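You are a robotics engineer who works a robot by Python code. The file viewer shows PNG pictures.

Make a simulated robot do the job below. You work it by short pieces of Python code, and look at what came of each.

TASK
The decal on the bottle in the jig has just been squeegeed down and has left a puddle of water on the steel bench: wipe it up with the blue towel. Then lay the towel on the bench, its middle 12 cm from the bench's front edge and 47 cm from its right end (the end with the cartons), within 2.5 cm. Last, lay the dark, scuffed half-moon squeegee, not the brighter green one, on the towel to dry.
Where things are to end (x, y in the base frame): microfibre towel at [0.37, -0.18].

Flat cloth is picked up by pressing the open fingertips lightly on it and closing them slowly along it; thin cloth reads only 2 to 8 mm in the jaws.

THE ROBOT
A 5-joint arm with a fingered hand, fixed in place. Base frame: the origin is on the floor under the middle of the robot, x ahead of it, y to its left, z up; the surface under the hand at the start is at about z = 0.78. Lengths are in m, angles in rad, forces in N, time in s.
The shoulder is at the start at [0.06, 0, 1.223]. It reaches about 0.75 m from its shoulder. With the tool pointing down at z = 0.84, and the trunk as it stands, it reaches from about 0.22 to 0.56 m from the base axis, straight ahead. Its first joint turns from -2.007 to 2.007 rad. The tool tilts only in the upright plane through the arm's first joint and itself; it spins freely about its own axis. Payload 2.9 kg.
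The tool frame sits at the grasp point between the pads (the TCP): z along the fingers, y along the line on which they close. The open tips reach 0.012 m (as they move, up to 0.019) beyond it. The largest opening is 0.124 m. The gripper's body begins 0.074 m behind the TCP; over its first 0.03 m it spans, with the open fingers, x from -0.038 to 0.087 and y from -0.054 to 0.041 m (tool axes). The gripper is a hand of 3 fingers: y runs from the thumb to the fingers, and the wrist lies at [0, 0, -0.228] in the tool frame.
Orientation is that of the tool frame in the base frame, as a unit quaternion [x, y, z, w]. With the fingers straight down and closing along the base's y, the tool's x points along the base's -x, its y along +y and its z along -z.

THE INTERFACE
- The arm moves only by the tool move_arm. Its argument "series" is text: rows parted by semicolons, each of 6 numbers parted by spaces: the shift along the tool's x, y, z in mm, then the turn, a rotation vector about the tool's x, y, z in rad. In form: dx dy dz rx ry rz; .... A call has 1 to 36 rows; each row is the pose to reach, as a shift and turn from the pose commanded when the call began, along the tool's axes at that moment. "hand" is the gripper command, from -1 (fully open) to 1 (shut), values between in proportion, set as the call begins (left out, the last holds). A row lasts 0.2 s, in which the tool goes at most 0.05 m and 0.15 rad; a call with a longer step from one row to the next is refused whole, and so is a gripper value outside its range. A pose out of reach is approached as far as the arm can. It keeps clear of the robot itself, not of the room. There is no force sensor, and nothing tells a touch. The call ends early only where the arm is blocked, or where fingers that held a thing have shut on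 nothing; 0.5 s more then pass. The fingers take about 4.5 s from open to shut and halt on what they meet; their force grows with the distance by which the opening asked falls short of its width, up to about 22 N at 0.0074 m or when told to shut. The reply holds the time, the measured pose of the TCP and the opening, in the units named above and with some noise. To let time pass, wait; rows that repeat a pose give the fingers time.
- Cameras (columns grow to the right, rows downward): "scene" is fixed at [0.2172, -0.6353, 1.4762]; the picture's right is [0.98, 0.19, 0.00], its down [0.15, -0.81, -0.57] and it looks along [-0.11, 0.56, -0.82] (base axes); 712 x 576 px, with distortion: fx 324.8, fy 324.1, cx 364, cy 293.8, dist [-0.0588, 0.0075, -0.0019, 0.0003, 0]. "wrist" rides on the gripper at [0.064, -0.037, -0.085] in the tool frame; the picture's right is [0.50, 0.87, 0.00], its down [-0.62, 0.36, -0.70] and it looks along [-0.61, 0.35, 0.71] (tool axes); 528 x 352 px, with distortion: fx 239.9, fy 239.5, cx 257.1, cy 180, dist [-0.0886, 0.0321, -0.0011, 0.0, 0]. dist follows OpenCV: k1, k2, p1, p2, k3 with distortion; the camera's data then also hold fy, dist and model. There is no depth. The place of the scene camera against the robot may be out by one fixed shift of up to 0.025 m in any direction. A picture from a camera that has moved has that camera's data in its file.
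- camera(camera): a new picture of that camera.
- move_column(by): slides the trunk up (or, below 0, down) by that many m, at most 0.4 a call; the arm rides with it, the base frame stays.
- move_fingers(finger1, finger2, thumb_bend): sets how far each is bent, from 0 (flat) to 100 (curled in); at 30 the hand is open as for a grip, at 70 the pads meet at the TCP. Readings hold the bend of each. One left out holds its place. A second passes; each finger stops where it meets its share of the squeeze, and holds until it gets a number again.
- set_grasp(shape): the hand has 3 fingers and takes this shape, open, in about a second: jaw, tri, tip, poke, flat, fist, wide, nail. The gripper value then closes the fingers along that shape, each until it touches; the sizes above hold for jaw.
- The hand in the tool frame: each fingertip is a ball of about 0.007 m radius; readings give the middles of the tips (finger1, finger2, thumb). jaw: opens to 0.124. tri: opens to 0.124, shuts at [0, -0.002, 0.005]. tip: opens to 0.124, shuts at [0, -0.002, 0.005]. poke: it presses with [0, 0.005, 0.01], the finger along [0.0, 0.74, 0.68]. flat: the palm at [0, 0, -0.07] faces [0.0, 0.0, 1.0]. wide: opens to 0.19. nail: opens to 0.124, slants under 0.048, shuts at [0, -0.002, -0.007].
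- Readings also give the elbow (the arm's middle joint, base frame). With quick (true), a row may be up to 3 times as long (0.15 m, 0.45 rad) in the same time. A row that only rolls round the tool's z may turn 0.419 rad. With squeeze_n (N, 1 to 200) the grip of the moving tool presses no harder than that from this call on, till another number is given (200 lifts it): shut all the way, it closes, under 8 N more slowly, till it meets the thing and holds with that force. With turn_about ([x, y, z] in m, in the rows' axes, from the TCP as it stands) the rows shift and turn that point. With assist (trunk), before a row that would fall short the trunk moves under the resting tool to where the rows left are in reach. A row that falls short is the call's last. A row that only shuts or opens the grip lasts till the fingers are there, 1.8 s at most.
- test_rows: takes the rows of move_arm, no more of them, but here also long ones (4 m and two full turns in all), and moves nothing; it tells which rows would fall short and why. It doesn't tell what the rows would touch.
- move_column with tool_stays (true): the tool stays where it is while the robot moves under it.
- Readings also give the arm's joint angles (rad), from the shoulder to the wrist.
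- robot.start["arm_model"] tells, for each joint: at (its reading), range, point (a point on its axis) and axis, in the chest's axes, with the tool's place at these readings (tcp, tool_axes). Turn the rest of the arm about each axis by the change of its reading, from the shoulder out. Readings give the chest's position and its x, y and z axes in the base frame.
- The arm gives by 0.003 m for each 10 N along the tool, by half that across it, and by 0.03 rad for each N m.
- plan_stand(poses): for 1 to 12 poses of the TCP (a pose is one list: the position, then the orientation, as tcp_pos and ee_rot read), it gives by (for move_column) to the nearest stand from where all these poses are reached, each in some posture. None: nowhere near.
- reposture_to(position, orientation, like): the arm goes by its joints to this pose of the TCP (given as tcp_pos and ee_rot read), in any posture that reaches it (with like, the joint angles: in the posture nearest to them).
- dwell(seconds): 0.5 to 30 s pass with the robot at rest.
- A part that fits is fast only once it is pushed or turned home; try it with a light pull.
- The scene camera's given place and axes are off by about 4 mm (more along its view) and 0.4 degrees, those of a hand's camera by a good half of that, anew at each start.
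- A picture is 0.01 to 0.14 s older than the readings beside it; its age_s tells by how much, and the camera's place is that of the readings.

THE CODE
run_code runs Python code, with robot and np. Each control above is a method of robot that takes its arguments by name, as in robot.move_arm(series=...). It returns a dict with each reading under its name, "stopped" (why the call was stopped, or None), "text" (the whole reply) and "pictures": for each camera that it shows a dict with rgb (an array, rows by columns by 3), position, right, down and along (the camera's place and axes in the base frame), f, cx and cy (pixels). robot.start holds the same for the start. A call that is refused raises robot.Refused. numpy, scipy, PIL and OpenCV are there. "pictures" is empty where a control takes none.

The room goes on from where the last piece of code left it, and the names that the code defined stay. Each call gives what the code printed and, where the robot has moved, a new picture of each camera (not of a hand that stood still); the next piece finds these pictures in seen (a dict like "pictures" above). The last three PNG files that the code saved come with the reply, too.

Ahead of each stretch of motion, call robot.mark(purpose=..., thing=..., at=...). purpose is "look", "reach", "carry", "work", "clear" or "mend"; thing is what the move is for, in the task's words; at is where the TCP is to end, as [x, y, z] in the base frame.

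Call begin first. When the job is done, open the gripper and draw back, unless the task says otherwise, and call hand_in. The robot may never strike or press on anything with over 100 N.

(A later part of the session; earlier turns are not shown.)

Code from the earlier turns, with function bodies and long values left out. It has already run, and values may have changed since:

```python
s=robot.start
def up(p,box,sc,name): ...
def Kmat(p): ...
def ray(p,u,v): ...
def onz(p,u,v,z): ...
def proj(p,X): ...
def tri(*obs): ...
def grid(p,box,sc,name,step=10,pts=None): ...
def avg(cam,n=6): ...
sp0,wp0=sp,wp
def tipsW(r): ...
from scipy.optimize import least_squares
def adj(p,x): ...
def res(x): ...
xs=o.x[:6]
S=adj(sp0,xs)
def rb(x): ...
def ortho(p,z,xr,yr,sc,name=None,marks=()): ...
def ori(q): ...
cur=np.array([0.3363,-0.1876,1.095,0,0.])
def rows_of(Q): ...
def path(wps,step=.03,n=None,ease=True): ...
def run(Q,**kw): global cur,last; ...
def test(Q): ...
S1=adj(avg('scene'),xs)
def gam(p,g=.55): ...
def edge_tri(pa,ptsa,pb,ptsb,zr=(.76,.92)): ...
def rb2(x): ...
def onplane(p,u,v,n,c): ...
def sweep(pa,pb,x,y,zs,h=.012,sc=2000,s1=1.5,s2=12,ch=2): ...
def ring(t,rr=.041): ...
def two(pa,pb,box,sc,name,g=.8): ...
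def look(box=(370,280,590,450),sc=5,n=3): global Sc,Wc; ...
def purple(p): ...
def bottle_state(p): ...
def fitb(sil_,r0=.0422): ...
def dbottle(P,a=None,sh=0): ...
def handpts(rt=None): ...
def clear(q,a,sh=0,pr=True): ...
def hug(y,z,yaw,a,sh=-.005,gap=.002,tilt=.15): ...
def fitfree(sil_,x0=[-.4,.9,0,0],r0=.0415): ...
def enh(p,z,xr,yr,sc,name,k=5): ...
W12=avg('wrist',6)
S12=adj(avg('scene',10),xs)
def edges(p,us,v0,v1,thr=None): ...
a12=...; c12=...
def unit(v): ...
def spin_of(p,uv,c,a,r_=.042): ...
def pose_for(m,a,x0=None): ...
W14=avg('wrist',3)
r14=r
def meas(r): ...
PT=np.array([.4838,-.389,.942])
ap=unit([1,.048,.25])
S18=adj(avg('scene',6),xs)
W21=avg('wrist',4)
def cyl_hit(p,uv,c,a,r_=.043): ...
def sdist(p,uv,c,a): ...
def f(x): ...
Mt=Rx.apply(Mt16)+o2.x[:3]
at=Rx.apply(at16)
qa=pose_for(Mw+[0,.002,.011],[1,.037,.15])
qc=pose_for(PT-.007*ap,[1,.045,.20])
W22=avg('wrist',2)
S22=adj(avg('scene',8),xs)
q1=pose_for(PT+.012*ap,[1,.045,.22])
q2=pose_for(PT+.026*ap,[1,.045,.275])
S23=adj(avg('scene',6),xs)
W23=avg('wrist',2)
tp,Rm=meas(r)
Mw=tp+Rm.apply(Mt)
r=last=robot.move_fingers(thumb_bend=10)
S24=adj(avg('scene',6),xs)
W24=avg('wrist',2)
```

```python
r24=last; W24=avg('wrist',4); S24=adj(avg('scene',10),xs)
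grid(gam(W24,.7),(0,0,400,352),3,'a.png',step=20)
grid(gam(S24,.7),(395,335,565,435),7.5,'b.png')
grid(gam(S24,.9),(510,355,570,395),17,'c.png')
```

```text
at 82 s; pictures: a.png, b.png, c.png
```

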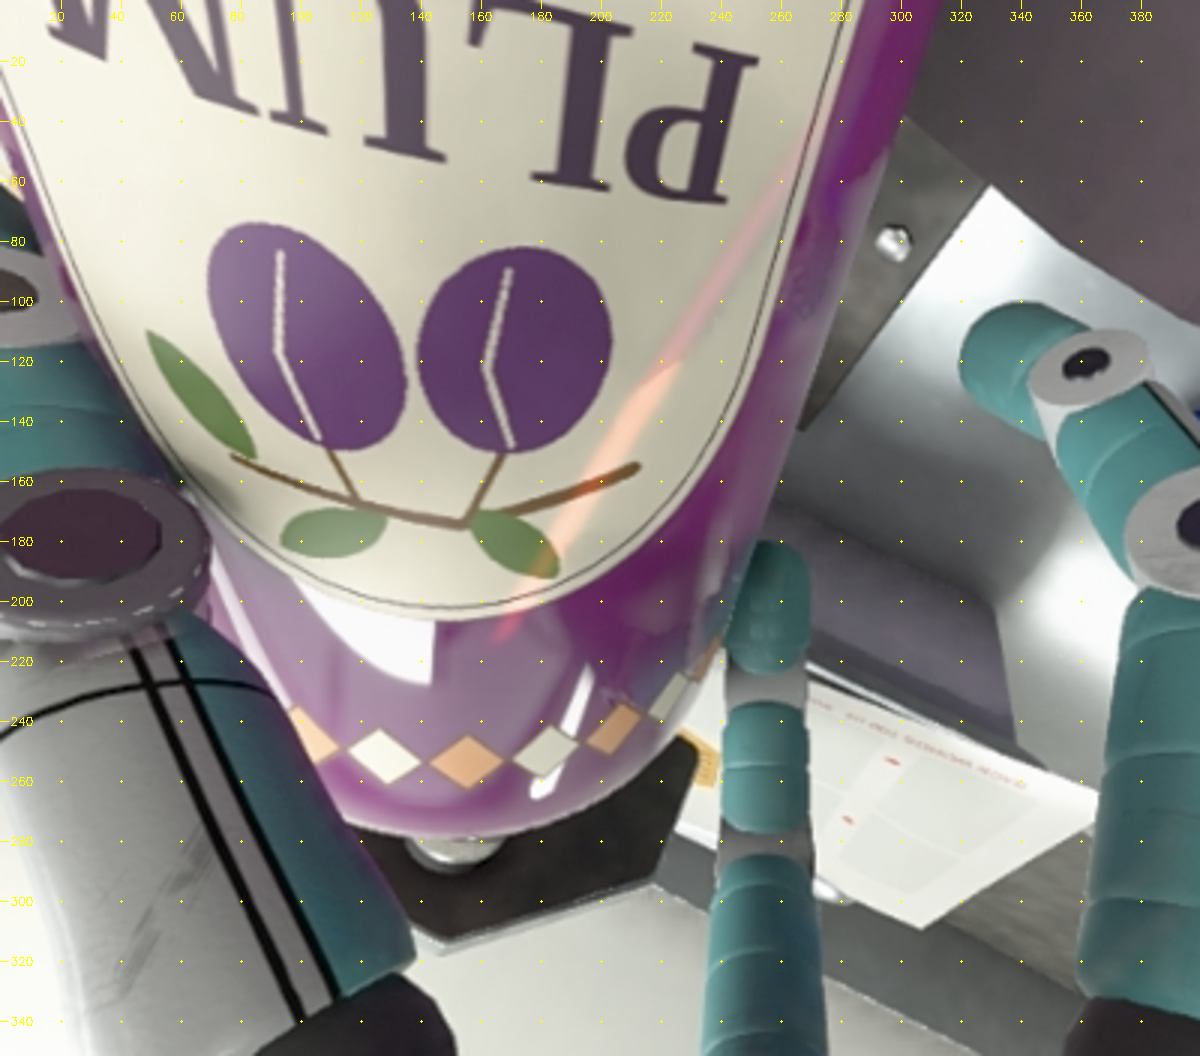

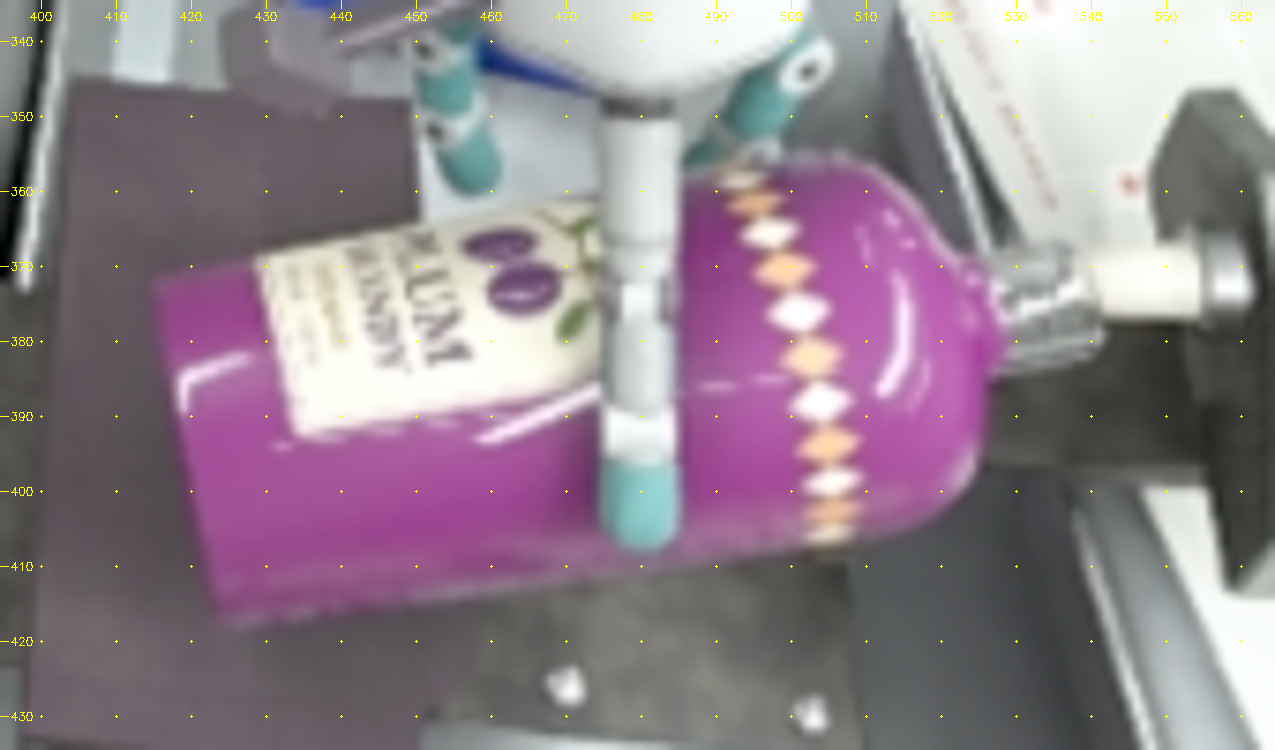

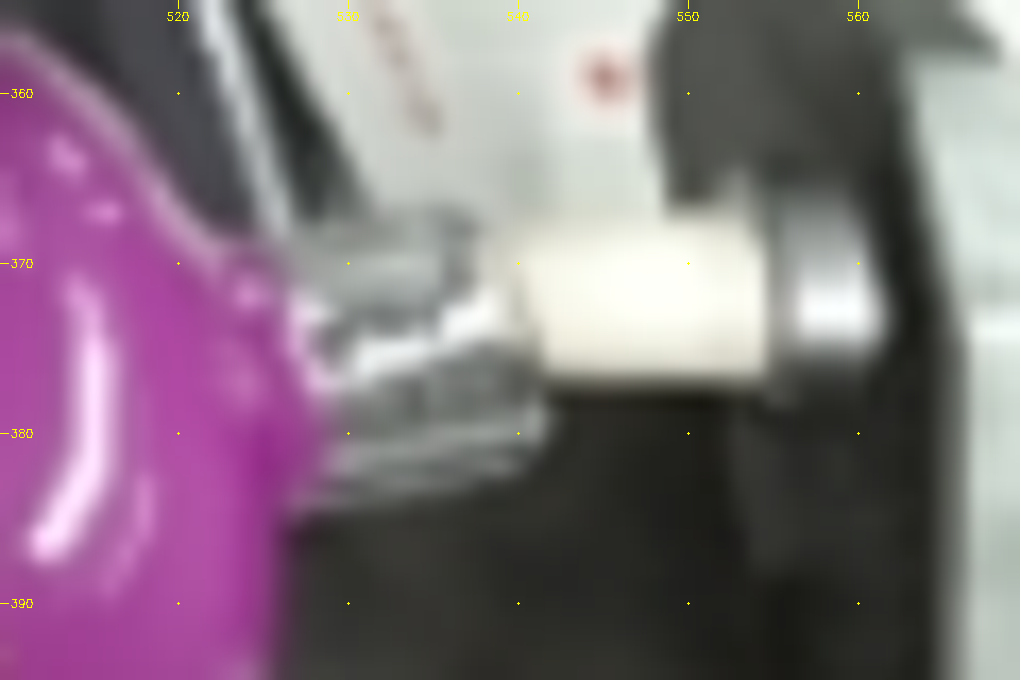

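```python
c24,a24=fitfree([(W24,1,55),(W24,26,112),(W24,311,5),(W24,292,60),(W24,266,140),(W24,253,175),(S,420,370.3),(S,450,364.8),(S,486,358),(S,428,417.3),(S,460,413),(S,495,408.5)],x0=[-.41,.92,.25,.2],r0=.0435)
M24=onz(S,539.3,374.3,c24[2]+a24[2]*.092); print(M24,c24+a24*((M24-c24)@a24),'base',M24-.214*a24)
tp,Rm=meas(r24); print('rot err',(Rm*ori(cur).inv()).as_rotvec())
for t in tipsW(r24):
    D=t-c24; rv=D-a24*(D@a24); print(t,(t-M24)@a24,np.linalg.norm(rv),rv)
for uv in [(27,175),(-12,97)]:
    k=onplane(W24,*uv,Rm.apply([1,0,0]),tp+Rm.apply([.008,0,0]))-Rm.apply([.008,0,0]); D=k-c24; rv=D-a24*(D@a24); print('thumb joint',Rm.inv().apply(k-tp),(k-M24)@a24,np.linalg.norm(rv),rv)
print('spin',spin_of(S,(433.8,392.8),c24,a24)+22.8)
Mt=Rm.inv().apply(M24-tp); at=Rm.inv().apply(a24); print(Mt,at)
for m_,a_ in [(PT+.006*ap,[1,.05,.2]),(PT+.026*ap,[1,.045,.27])]:
    q=pose_for(m_,a_); print(q,np.degrees((ori(q)*Rm.inv()).as_rotvec()))
```

```text
[-0.4159  0.9213  0.2789  0.2315] [ 0.0007  0.0003 -0.0007 -0.0003  0.001   0.001  -0.0025 -0.0018 -0.0009
 -0.0028 -0.0017 -0.    ]
[ 0.4863 -0.3923  0.9413] [ 0.4862 -0.3919  0.9413] base [ 0.2851 -0.4484  0.8948]
rot err [-0.0053  0.0001  0.003 ]
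[ 0.3573 -0.3577  0.8913] -0.12301084690721044 0.07160635594447658 [-0.0132  0.0665 -0.0231]
[ 0.4052 -0.3638  0.9117] -0.07519847369675371 0.05064206766688442 [-0.0103  0.0478 -0.0132]
[ 0.3813 -0.4599  0.9465] -0.11530018100920778 0.04858348622828837 [ 0.0035 -0.0378  0.0304]
thumb joint [-0.     -0.0653 -0.0453] -0.10675456974452699 0.05615480131218491 [-0.0116 -0.0038  0.0548]
thumb joint [ 0.     -0.0849 -0.0262] -0.11225752661923441 0.05085250515084458 [-0.0027 -0.0263  0.0434]
spin 4.330425554617069
[-0.1024 -0.0226  0.002 ] [-0.972   0.2286 -0.0542]
[ 0.395  -0.3474  0.9247  0.2146 -0.2013] [  8.9659   2.746  -10.7344]
[ 0.4167 -0.3459  0.921   0.2987 -0.2205] [  6.4918  -1.5204 -11.4777]
at 82 s; pictures: none, as the robot has not moved
```

```python
offs=np.array([.001,0,-.001,0,0])
q1=pose_for(PT+.005*ap+[0,-.001,-.001],[1,.17,.24])+offs; q2=pose_for(PT+.009*ap,[1,.06,.25])+offs; print(q1,q2)
robot.mark(purpose='mend',thing='bottle in the jig',at=list(q2[:3]))
r=run(path([q1],n=6)); print(r['shape'])
S25=adj(avg('scene',6),xs); W25=avg('wrist',2)
two(S24,S25,(400,335,585,425),6,'a.png')
two(W24,W25,(0,0,528,352),1.4,'b.png')
```

```text
[ 0.3927 -0.3598  0.9146  0.3161 -0.1006] [ 0.4001 -0.3481  0.9176  0.285  -0.2033]
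stopped None t 84.8 cmd [ 0.3927 -0.3598  0.9146  0.3161 -0.1006] tcp [0.3898, -0.3592, 0.9156] err [-0.0029  0.0006  0.001 ] rot err [ 0.0023  0.0006 -0.0005] open 0.1022 bend [48.0, 63.0, 31.0] 
 tips [[0.034, 0.0198, 0.0095], [-0.0175, 0.0098, 0.0031], [0.0001, -0.0912, -0.0088]] j [0.826, 1.141, 0.0, 1.503, 0.0, 0.182, -2.293]
fingers
at 85 s; pictures: scene, wrist, a.png, b.png
```

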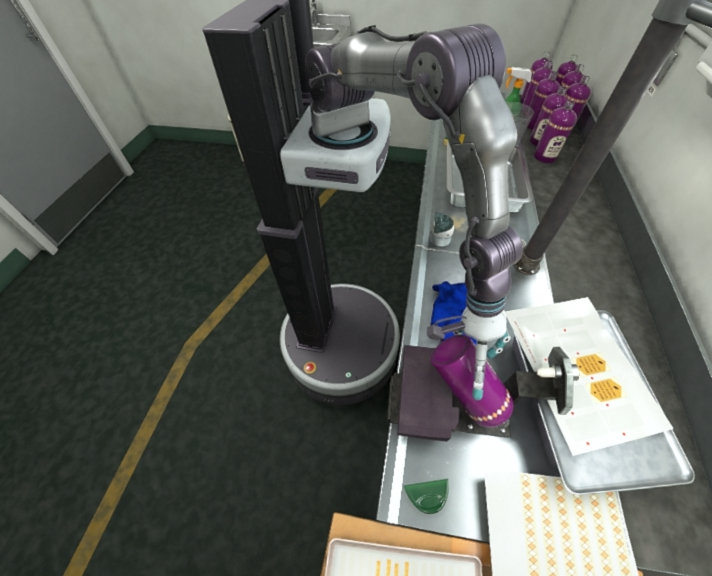

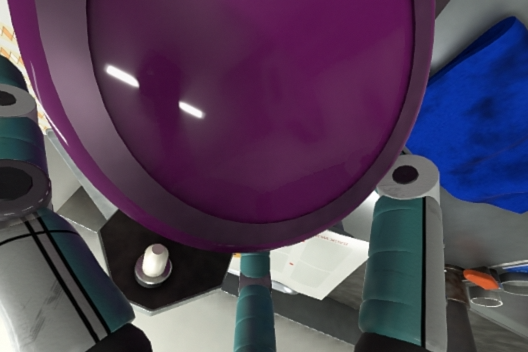

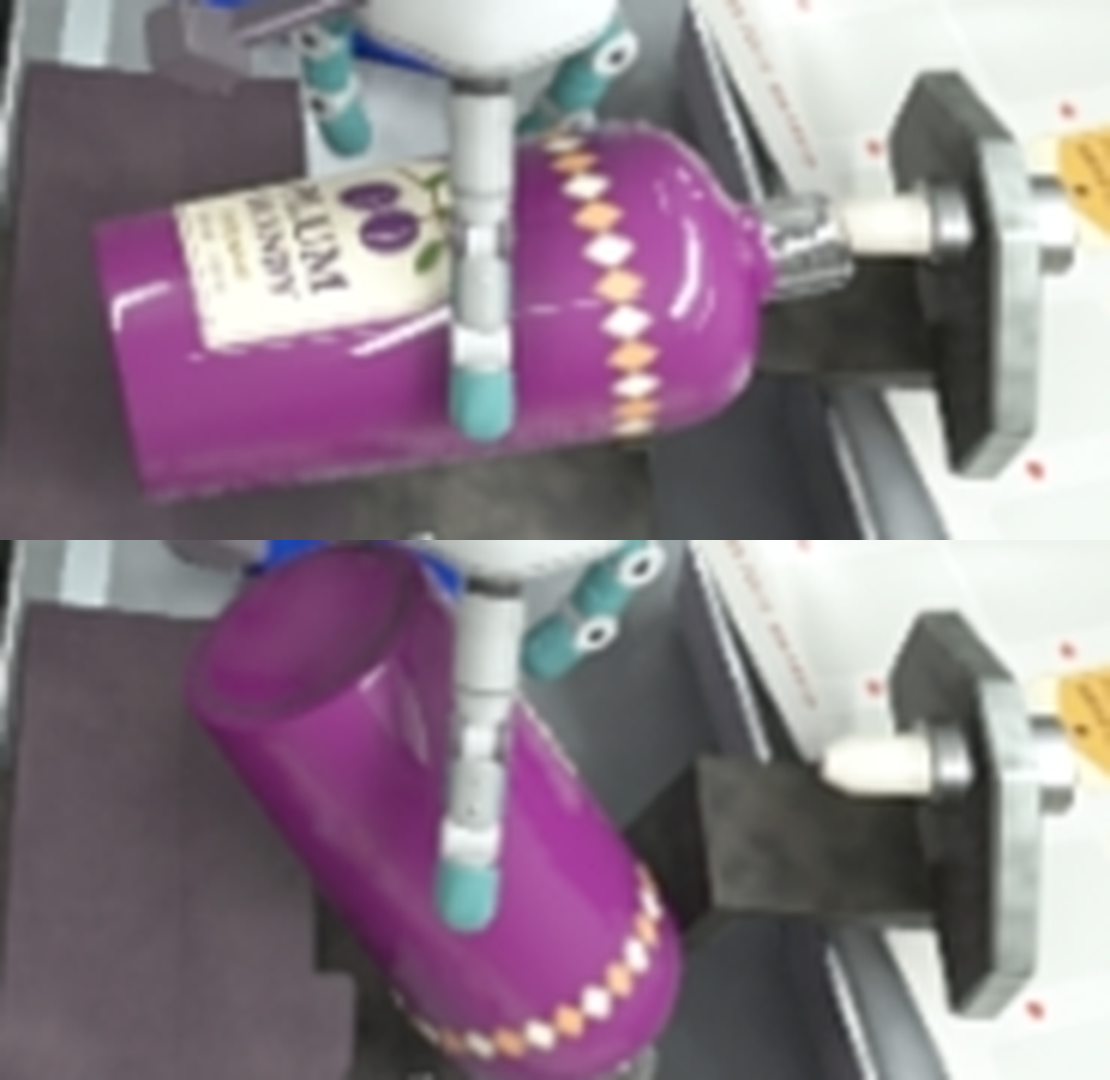

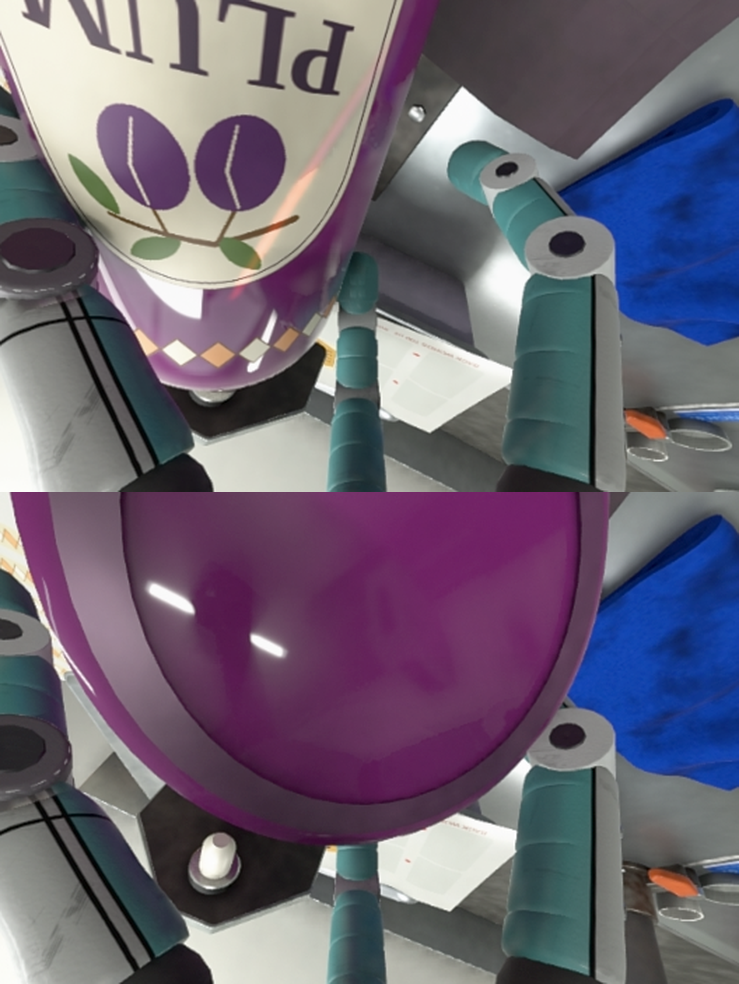

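```python
r25=last; W25=avg('wrist',8); S25=adj(avg('scene',16),xs)
grid(gam(W25,.7),(0,0,528,352),2.4,'a.png',step=20)
grid(gam(S25,.6),(420,315,540,445),9,'b.png',pts=tipsW(r25))
print(tipsW(r25),W25['position'],r25['text'])
```

```text
[[ 0.3613 -0.3396  0.8946]
 [ 0.4086 -0.3517  0.9147]
 [ 0.3766 -0.4458  0.9425]] [ 0.307  -0.3714  0.9871] clock: 84.8
tcp_pos: [0.3898, -0.3592, 0.9156]
ee_rot: [0.05, 0.986, -0.109, 0.112]
opening: 0.1022
shape: fingers
bend: [48.0, 63.0, 31.0]
fingertips: [[0.034, 0.0198, 0.0095], [-0.0175, 0.0098, 0.0031], [0.0001, -0.0912, -0.0088]]
joint angles: [0.826, 1.141, 0.0, 1.503, 0.0, 0.182, -2.293]
elbow: [0.253, -0.2039, 1.3177]
joints allow a turn about the tool's z of: [5.236, -0.698]
trunk travel left (down, up): [-0.764, 0.226]
chest position: [-0.0006, -0.001, 1.2223]
chest axes: [[1.0, 0.0, -0.0005], [0.0, 1.0, 0.0003], [0.0005, -0.0003, 1.0]]
at 85 s; pictures: a.png, b.png
```

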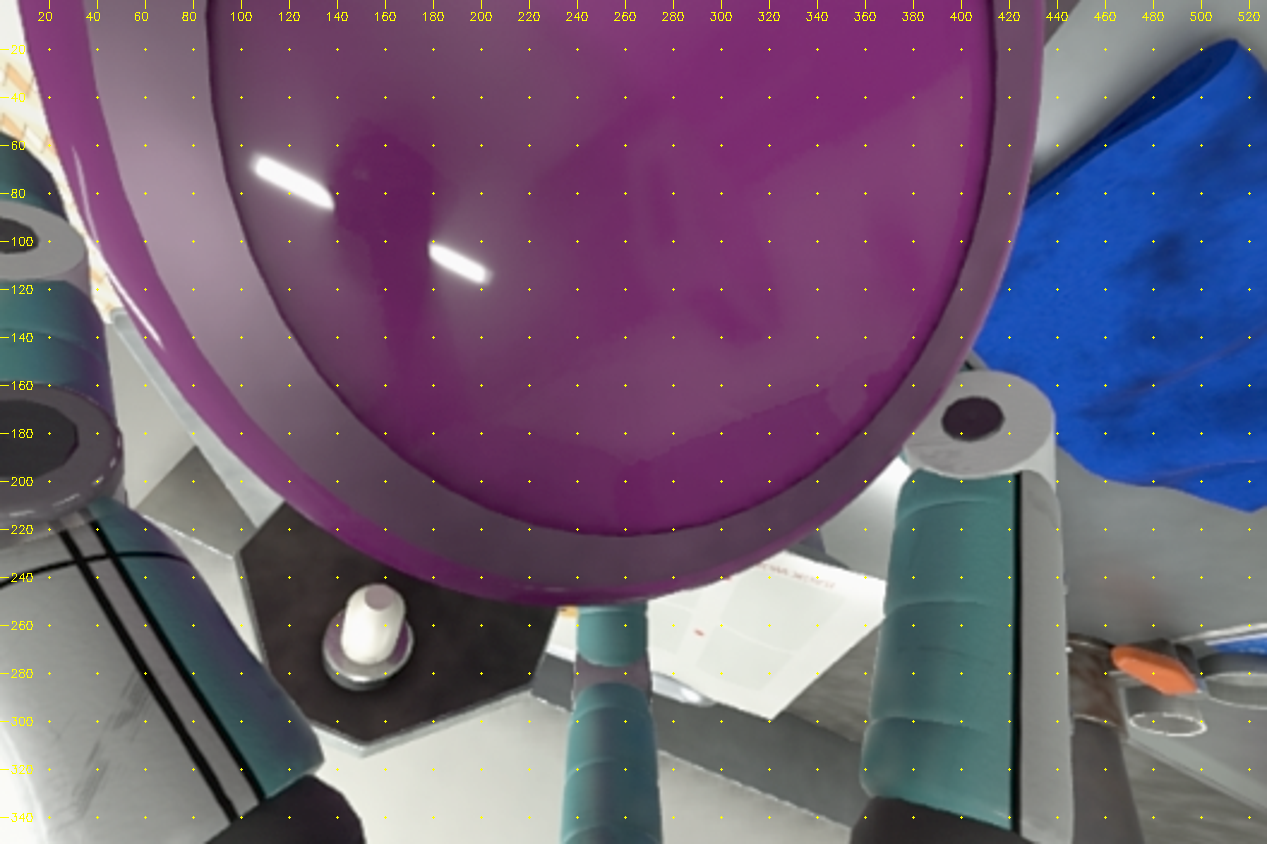

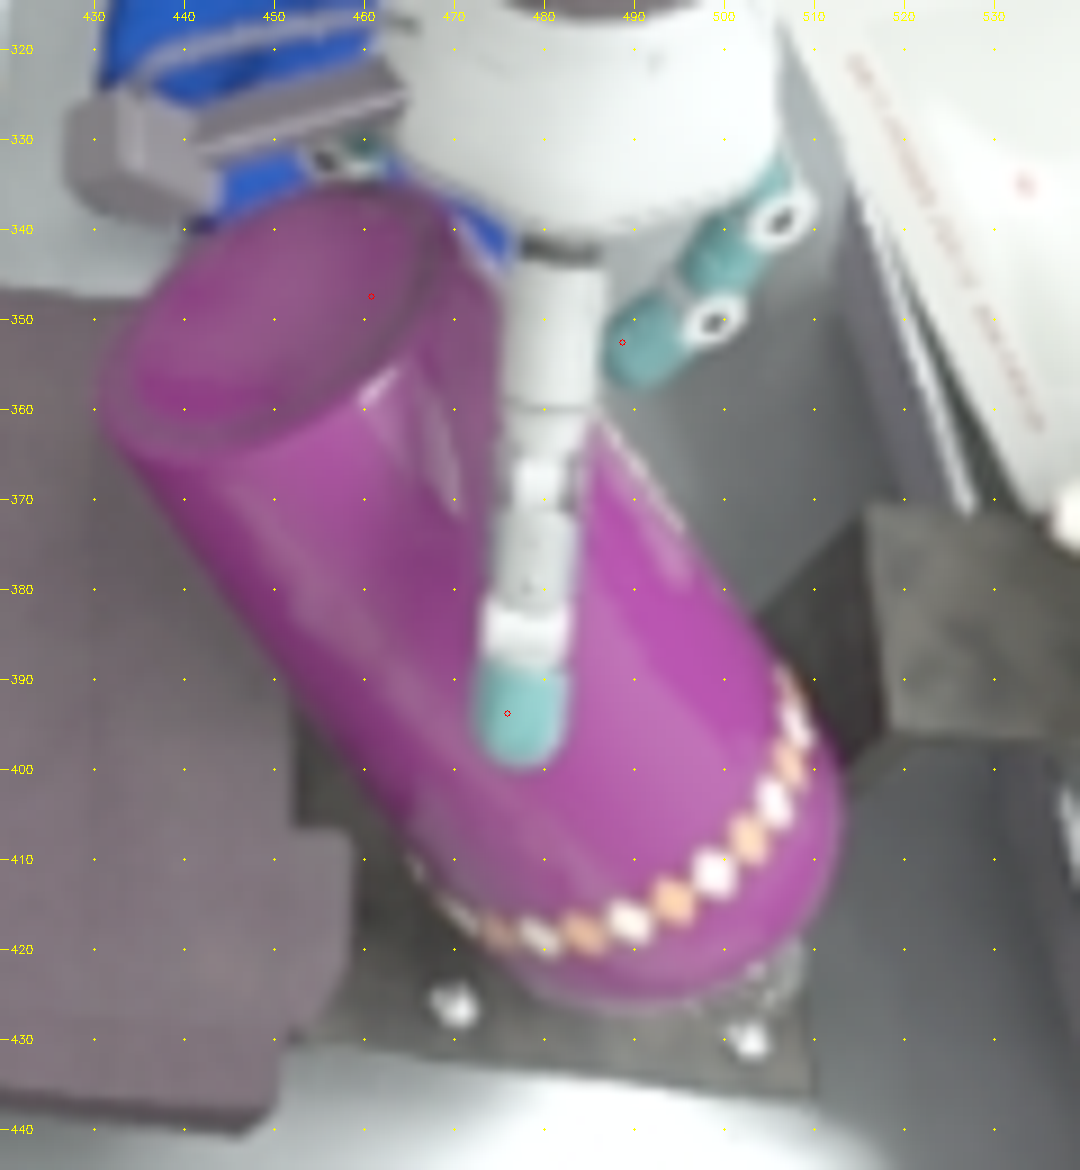

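```python
def frame(a):
    f1=unit(np.cross([0,0,1],a)); return f1,np.cross(a,f1)
sl=[(S,436,370),(S,450,390.5),(S,465,410),(S,475,346),(S,488,363),(S,503,383)]
rimW=[(86,10),(92,62),(109,112),(140,165),(180,202),(220,218),(260,223),(310,212),(350,190),(385,148),(406,95),(414,40),(413,5)]
rimS=[(435,359),(440,361.5),(450,359.5),(460,352),(466,342),(464,337.5),(456,336.5),(444,342),(436,352)]
def f(x):
    B=x[:3]; a=unit([1,x[3],x[4]]); out=[(sdist(p,(u,v),B,a)-.0425)/.001 for p,u,v in sl]
    out+=[(np.linalg.norm(onplane(W25,*uv,a,B)-B)-x[5])/.0004 for uv in rimW]
    out+=[(np.linalg.norm(onplane(S,*uv,a,B)-B)-x[5])/.002 for uv in rimS]
    return out
o3=least_squares(f,[.33,-.38,.94,-.5,-1,.032]); print(o3.x,np.round(o3.fun,1))
B25=o3.x[:3]; a25=unit([1,*o3.x[3:5]]); M25=B25+.214*a25; print(a25,M25,np.degrees(np.arcsin(a25[2])),np.degrees(np.arctan2(a25[1],a25[0])))
# profile (distance from base, radius)
PROF=np.array([[0,.037],[.002,.0405],[.006,.0425],[.05,.0425],[.10,.0425],[.15,.0425],[.16,.041],[.17,.036],[.178,.026],[.183,.015],[.19,.0138],[.214,.0138]])
def surf(B,a,n=36,fine=True):
    f1,f2=frame(a); ts=np.unique(np.r_[PROF[:,0],np.arange(0,.214,.004)]) if fine else PROF[:,0]; rs=np.interp(ts,*PROF.T); an=np.linspace(0,2*np.pi,n,endpoint=False)
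    return (B+ts[:,None,None]*a+rs[:,None,None]*(np.cos(an)[:,None]*f1+np.sin(an)[:,None]*f2)).reshape(-1,3)
P=surf(B25,a25,72); print('lowest',P[P[:,2].argmin()])
k=P[(P[:,0]<.357)]; print('lowest over block',k[k[:,2].argmin()])
print('spin',spin_of(S,(490,367),B25,a25,.0425)+22.8,'COM',B25+.09*a25)
for t in tipsW(r25): D=t-B25; rv=D-a25*(D@a25); print(D@a25,np.linalg.norm(rv),rv)
print('diamond t',[(cyl_hit(S,uv,B25,a25,.0425)-B25)@a25 for uv in [(489.3,417),(499,411.5)]],[(cyl_hit(S,uv,c12,a12,.0425)-(np.array([.4864,-.3942,.9005])-.214*a12))@a12 for uv in [(497.5,374.7)]])
grid(gam(S25,.6),(420,315,540,445),8,'a.png',pts=surf(B25,a25,16,False))
grid(gam(S12,.6),(400,330,560,420),7,'b.png',pts=surf(np.array([.4864,-.3942,.9005])-.214*a12,a12,16,False))
grid(gam(W12,.7),(110,100,340,240),5,'c.png',pts=surf(np.array([.4864,-.3942,.9005])-.214*a12,a12,16,False))
```

```text
[ 0.3288 -0.3695  0.9421 -0.5301 -0.9921  0.0331] [-0.7  1.6  1.3 -2.4 -0.2  2.1  0.4  0.1 -0.5  0.   0.8 -0.1 -0.4 -0.9
  1.2  1.2  0.   0.1  0.2 -0.8 -0.1  0.3 -0.3  0.4 -0.2 -2.  -3.7 -3.4]
[ 0.6644 -0.3522 -0.6592] [ 0.4709 -0.4449  0.801 ] -41.2366192896568 -27.926203875664893
lowest [ 0.4629 -0.4406  0.7906]
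lowest over block [ 0.3564 -0.4045  0.8551]
spin 59.50617239702139 COM [ 0.3886 -0.4012  0.8827]
0.042318929013463714 0.049091602917875676 [ 0.0044  0.0448 -0.0195]
0.06482032968254198 0.05695928911813269 [0.0368 0.0407 0.0154]
0.058346158809239566 0.06857516980086477 [ 0.0091 -0.0557  0.0389]
diamond t [np.float64(0.14172188996819274), np.float64(0.14167850480309835)] [np.float64(0.14126630366371645)]
at 85 s; pictures: a.png, b.png, c.png
```

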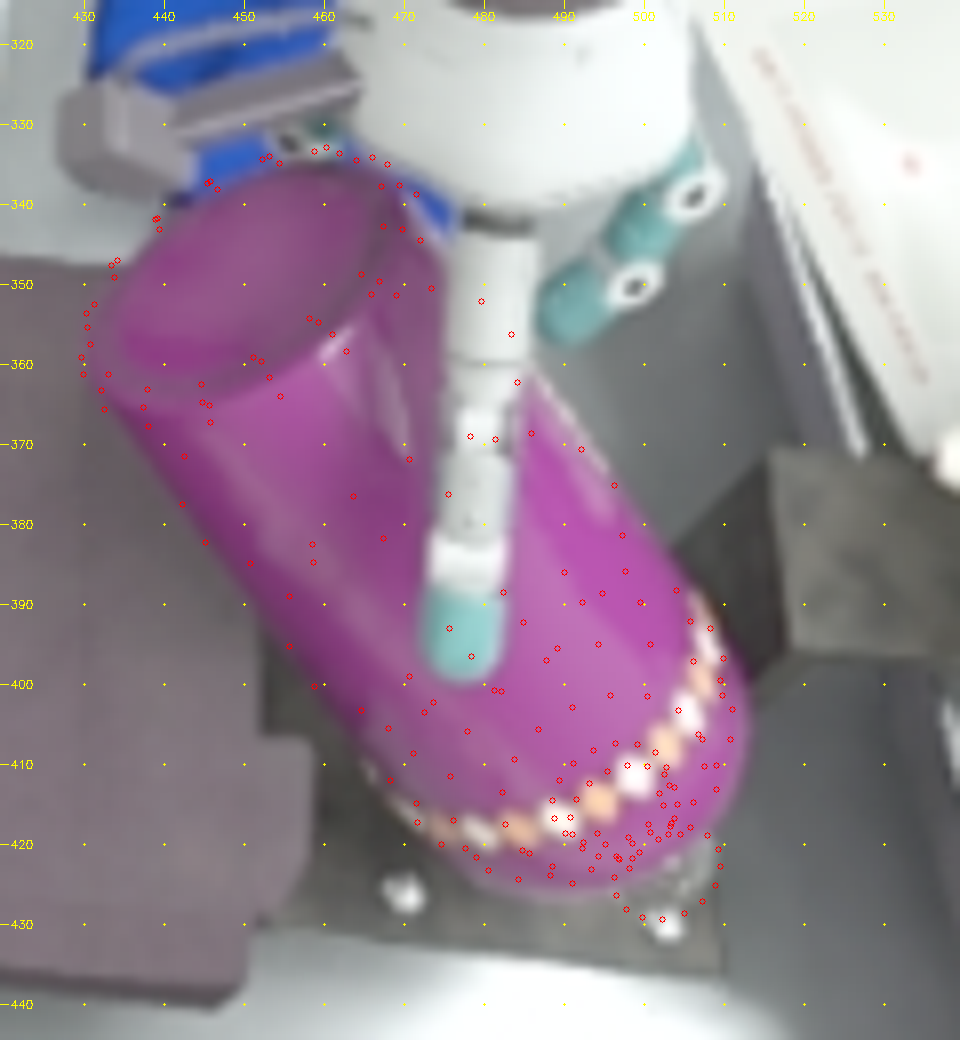

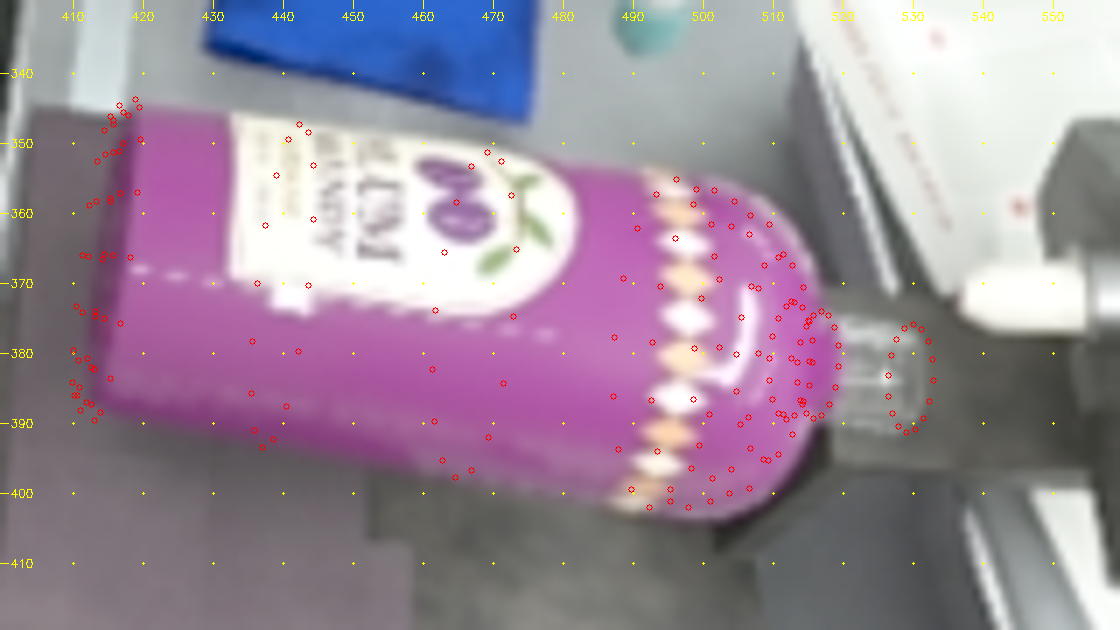

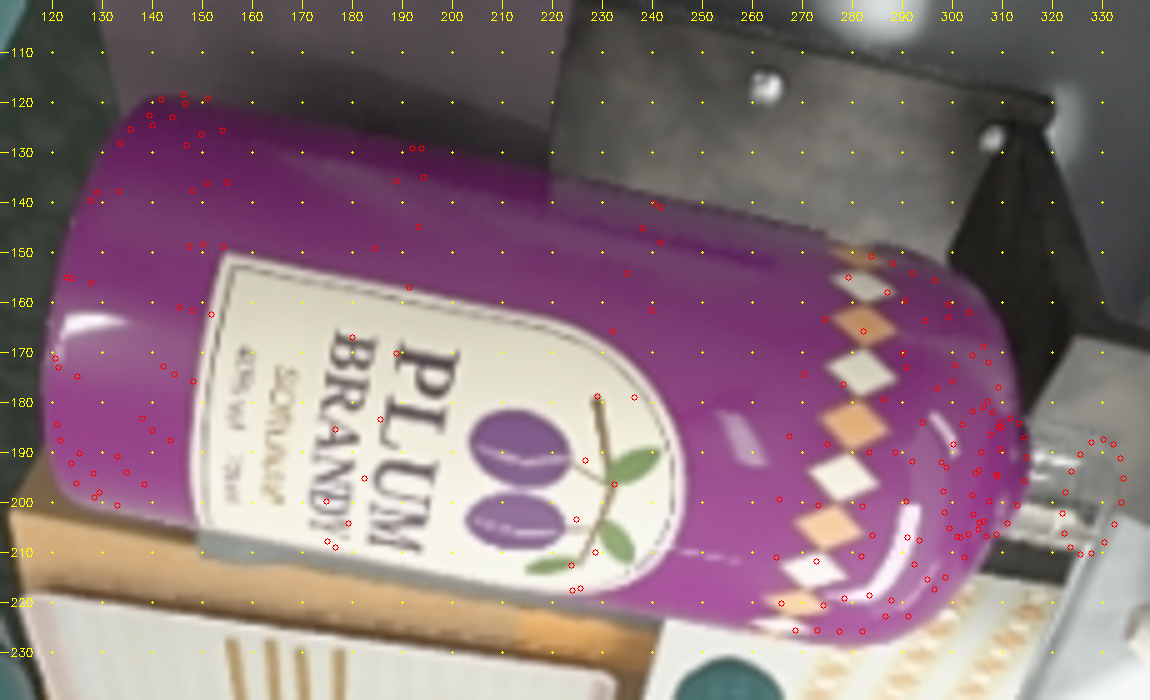

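```python
def joints(p,r_,uvs):
    tp,Rm=meas(r_); return [Rm.inv().apply(onplane(p,*uv,Rm.apply([1,0,0]),tp+Rm.apply([.008,0,0]))-tp)[1:].round(4) for uv in uvs]
print(joints(wp0,s,[(64,175),(78,103)]),joints(W14,r14,[(33,177),(10,96)]),joints(W25,r25,[(5,183),(0,98)]))
FR=np.array([.011,.035,.069,.083,.092])
FK=np.array([[.0452,-.033,.024,-.0116,.003],[.056,-.040,.043,-.014,.005],[.059,-.042,.068,-.015,.005],[.064,-.045,.079,-.022,-.003],[.067,-.047,.086,-.027,-.009]])
def hand_model(rs):
    parts={}
    parts['body']=(np.array([[rr*np.cos(a),rr*np.sin(a),z] for a in np.linspace(0,6.28,36) for rr,z in [(.015,-.07),(.028,-.07),(.04,-.074),(.041,-.09),(.041,-.114),(.036,-.14),(.036,-.17),(.045,-.2),(.055,-.228)]]),0)
    parts['cam']=(np.array([[.072,-.041,-.095]]),.021)
    for (n,a),r_ in zip((('f1',30),('f2',150),('th',270)),rs):
        k=[np.interp(r_,FR,FK[:,i]) for i in range(5)]
        ch=np.array([[.03,-.08],k[0:2],k[2:4],[r_,k[4]]])
        c=np.concatenate([np.linspace(ch[i],ch[i+1],10) for i in range(3)])
        parts[n]=(np.stack([c[:,0]*np.cos(np.radians(a)),c[:,0]*np.sin(np.radians(a)),c[:,1]],1),.0075)
    return parts
def d_bot(P,B,a):
    D=P-B; t=D@a; rc=.005; rad=np.linalg.norm(D-np.outer(t,a),axis=1)-(.0425-rc); ax=np.maximum(rc-t,t-.165)
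    return np.hypot(np.maximum(rad,0),np.maximum(ax,0))+np.minimum(np.maximum(rad,ax),0)-rc
def d_box(P,lo,hi):
    d=np.maximum(np.array(lo)-P,P-np.array(hi)); return np.linalg.norm(np.maximum(d,0),axis=1)+np.minimum(d.max(1),0)
def d_env(P):
    return np.min([d_box(P,[.25,-.5,.8],[.315,-.324,.859]),d_box(P,[.315,-.5,.8],[.358,-.324,.868]),d_box(P,[.25,-.65,.7],[.63,1,.78]),d_box(P,[.25,-.65,.7],[.28,1,.79]),d_box(P,[.46,-.425,.78],[.54,-.365,.887]),d_box(P,[.512,-.45,.88],[.545,-.32,.98]),d_box(P,[.295,.025,.78],[.365,.11,.85])],0)
def clr(q,rs,B,a):
    R=ori(q); out={}
    for n,(P,rr) in hand_model(rs).items():
        X=R.apply(P)+q[:3]; out[n]=(round(1000*(d_bot(X,B,a).min()-rr)),round(1000*(d_env(X).min()-rr)))
    return out
def angs(q,tips,B,a):
    f1,f2=frame(a); D=ori(q).apply(tips)+q[:3]-B
    return [(round(1000*(d@a)),round(np.degrees(np.arctan2(d@f1,d@f2)))) for d in D]
qm=cur+[-.002,.0005,.0005,0,0]
print(clr(qm,[.039,.02,.091],B25,a25))
f1t=np.array(r25['fingertips'][0]); F1=ori(qm).apply(f1t)+qm[:3]
def pin(F,ft,tilt,yaw):
    q=np.r_[F,tilt,yaw]
    for i in range(8): q[:3]=F-ori(q).apply(ft)
    return q
def tipsr(rs): return np.array([[r_*np.cos(np.radians(a)),r_*np.sin(np.radians(a)),np.interp(r_,FR,FK[:,4])] for r_,a in zip(rs,(30,150,270))])
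rs=[.039,.08,.085]
for tilt in (.316,.45,.6,.8):
    for yaw in (-.1,-.5,-.9,-1.3,-1.6):
        q=pin(F1,f1t,tilt,yaw); print(q,clr(q,rs,B25,a25),angs(q,tipsr(rs),B25,a25),round(np.degrees(np.arccos(ori(q).apply([0,0,1])@a25))))
```

```text
[array([-0.059 , -0.0435]), array([-0.0694, -0.016 ])] [array([-0.0638, -0.0463]), array([-0.0822, -0.0239])] [array([-0.0654, -0.0499]), array([-0.0809, -0.027 ])]
{'body': (13, 99), 'cam': (36, 110), 'f1': (-2, 23), 'f2': (7, 51), 'th': (14, 69)}
[ 0.3907 -0.3593  0.9151  0.316  -0.1   ] {'body': (13, 99), 'cam': (36, 110), 'f1': (-2, 23), 'f2': (48, 42), 'th': (12, 65)} [(40, 119), (85, 64), (62, -40)] 32
[ 0.3793 -0.3698  0.9152  0.316  -0.5   ] {'body': (13, 105), 'cam': (50, 105), 'f1': (-2, 23), 'f2': (37, 38), 'th': (0, 53)} [(40, 119), (91, 44), (40, -74)] 32
[ 0.3648 -0.3751  0.9136  0.316  -0.9   ] {'body': (14, 103), 'cam': (59, 100), 'f1': (-2, 23), 'f2': (22, 47), 'th': (4, 45)} [(40, 119), (87, 18), (16, -106)] 33
[ 0.3496 -0.3746  0.9106  0.316  -1.3   ] {'body': (14, 100), 'cam': (63, 97), 'f1': (-2, 23), 'f2': (10, 67), 'th': (21, 38)} [(39, 119), (74, -15), (-6, -136)] 33
[ 0.3391 -0.3703  0.9075  0.316  -1.6   ] {'body': (15, 97), 'cam': (66, 97), 'f1': (-2, 23), 'f2': (2, 60), 'th': (34, 29)} [(39, 119), (60, -43), (-18, -157)] 33
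[ 0.3886 -0.357   0.9194  0.45   -0.1   ] {'body': (19, 102), 'cam': (43, 108), 'f1': (-1, 23), 'f2': (49, 45), 'th': (10, 74)} [(39, 119), (77, 63), (50, -36)] 26
[ 0.3772 -0.3674  0.9195  0.45   -0.5   ] {'body': (20, 101), 'cam': (54, 101), 'f1': (-1, 23), 'f2': (37, 49), 'th': (0, 61)} [(39, 119), (80, 43), (31, -71)] 26
[ 0.363  -0.3729  0.9173  0.45   -0.9   ] {'body': (20, 99), 'cam': (60, 92), 'f1': (-1, 23), 'f2': (24, 60), 'th': (7, 49)} [(39, 119), (74, 19), (11, -106)] 27
[ 0.3482 -0.3727  0.9131  0.45   -1.3   ] {'body': (20, 95), 'cam': (65, 89), 'f1': (-1, 23), 'f2': (10, 79), 'th': (24, 37)} [(39, 120), (62, -12), (-6, -137)] 27
[ 0.338  -0.3688  0.9088  0.45   -1.6   ] {'body': (22, 92), 'cam': (69, 91), 'f1': (-1, 23), 'f2': (2, 70), 'th': (36, 23)} [(39, 120), (49, -38), (-15, -158)] 27
[ 0.3858 -0.354   0.9237  0.6    -0.1   ] {'body': (27, 97), 'cam': (50, 104), 'f1': (-1, 23), 'f2': (51, 49), 'th': (8, 84)} [(39, 120), (68, 62), (37, -32)] 19
[ 0.3745 -0.3643  0.9238  0.6    -0.5   ] {'body': (27, 95), 'cam': (56, 92), 'f1': (-1, 23), 'f2': (39, 56), 'th': (1, 69)} [(39, 120), (67, 43), (21, -69)] 20
[ 0.3607 -0.37    0.921   0.6    -0.9   ] {'body': (27, 92), 'cam': (60, 80), 'f1': (-1, 23), 'f2': (25, 74), 'th': (11, 53)} [(39, 120), (59, 20), (6, -107)] 21
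[ 0.3463 -0.3703  0.9155  0.6    -1.3   ] {'body': (28, 88), 'cam': (66, 77), 'f1': (-1, 22), 'f2': (11, 92), 'th': (26, 34)} [(39, 120), (47, -8), (-5, -139)] 21
[ 0.3366 -0.3669  0.9099  0.6    -1.6   ] {'body': (30, 85), 'cam': (72, 83), 'f1': (-1, 22), 'f2': (2, 81), 'th': (38, 17)} [(39, 120), (35, -33), (-10, -158)] 22
[ 0.3815 -0.3493  0.9284  0.8    -0.1   ] {'body': (36, 88), 'cam': (54, 96), 'f1': (0, 22), 'f2': (55, 57), 'th': (8, 96)} [(39, 120), (55, 63), (18, -28)] 15
[ 0.3703 -0.3594  0.9285  0.8    -0.5   ] {'body': (37, 86), 'cam': (56, 77), 'f1': (0, 22), 'f2': (43, 65), 'th': (3, 77)} [(39, 120), (49, 44), (8, -68)] 16
[ 0.357  -0.3655  0.9249  0.8    -0.9   ] {'body': (36, 83), 'cam': (62, 63), 'f1': (0, 22), 'f2': (29, 87), 'th': (12, 57)} [(39, 121), (40, 23), (-1, -109)] 17
[ 0.3435 -0.3667  0.9179  0.8    -1.3   ] {'body': (36, 79), 'cam': (70, 62), 'f1': (0, 22), 'f2': (13, 104), 'th': (29, 31)} [(39, 121), (27, -3), (-4, -140)] 18
[ 0.3347 -0.3643  0.9109  0.8    -1.6   ] {'body': (37, 76), 'cam': (76, 69), 'f1': (0, 22), 'f2': (4, 93), 'th': (41, 9)} [(39, 121), (18, -28), (-3, -158)] 19
at 85 s; pictures: none, as the robot has not moved
```

```python
robot.mark(purpose='mend',thing='bottle in the jig',at=[.365,-.376,.903])
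r=last=robot.move_fingers(finger1=48,finger2=20,thumb_bend=0); print(r['bend'],r['fingertips'],r['tcp_pos'])
S26=adj(avg('scene',6),xs); W26=avg('wrist',2)
two(S25,S26,(410,310,560,440),4.5,'a.png'); two(W25,W26,(0,0,528,352),1.3,'b.png')
def rs_of(r): return [float(np.hypot(*t[:2])) for t in r['fingertips']]
rs=rs_of(r); f1t=np.array(r['fingertips'][0]); F1=ori(cur).apply(f1t)+cur[:3]; print(rs,F1)
KP=[pin(F1+a25*s_,f1t,t_,y_) for s_,t_,y_ in [(0,.45,-.25),(0,.6,-.5),(0,.72,-.75),(.005,.8,-1.0),(.015,.8,-1.15),(.024,.8,-1.2)]]
for q in KP: print(q,clr(q,rs,B25,a25),angs(q,tipsr(rs),B25,a25))
test(KP)
```

```text
[47.0, 32.0, 5.0] [[0.037, 0.0212, 0.0028], [-0.0572, 0.0333, 0.0036], [0.0001, -0.0955, -0.0129]] [0.3926, -0.3586, 0.9155]
[0.04264317061382748, 0.06618708333202182, 0.09550005235600659] [ 0.36   -0.3372  0.899 ]
[ 0.3869 -0.3628  0.92    0.45   -0.25  ] {'body': (19, 102), 'cam': (46, 105), 'f1': (0, 22), 'f2': (45, 40), 'th': (8, 76)} [(40, 120), (81, 56), (41, -50)]
[ 0.3765 -0.3668  0.925   0.6    -0.5   ] {'body': (26, 96), 'cam': (55, 94), 'f1': (0, 22), 'f2': (37, 54), 'th': (7, 76)} [(40, 120), (69, 43), (16, -68)]
[ 0.3652 -0.3689  0.9271  0.72   -0.75  ] {'body': (33, 89), 'cam': (57, 75), 'f1': (-1, 22), 'f2': (29, 72), 'th': (15, 69)} [(40, 120), (55, 29), (-1, -91)]
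[ 0.3576 -0.3718  0.9224  0.8    -1.    ] {'body': (31, 79), 'cam': (57, 59), 'f1': (-1, 19), 'f2': (20, 84), 'th': (20, 55)} [(45, 120), (46, 15), (-4, -114)]
[ 0.3587 -0.376   0.913   0.8    -1.15  ] {'body': (21, 69), 'cam': (52, 49), 'f1': (-1, 16), 'f2': (9, 82), 'th': (16, 36)} [(55, 120), (52, 5), (5, -126)]
[ 0.3628 -0.3793  0.9059  0.8    -1.2   ] {'body': (13, 61), 'cam': (46, 42), 'f1': (-1, 16), 'f2': (3, 76), 'th': (10, 25)} [(64, 120), (60, 1), (14, -130)]
every row is in reach
fingertips at the last pose, as now bent (base frame): [[0.375, -0.345, 0.884], [0.404, -0.407, 0.952], [0.273, -0.413, 0.895]]
at 86 s; pictures: scene, wrist, a.png, b.png
```

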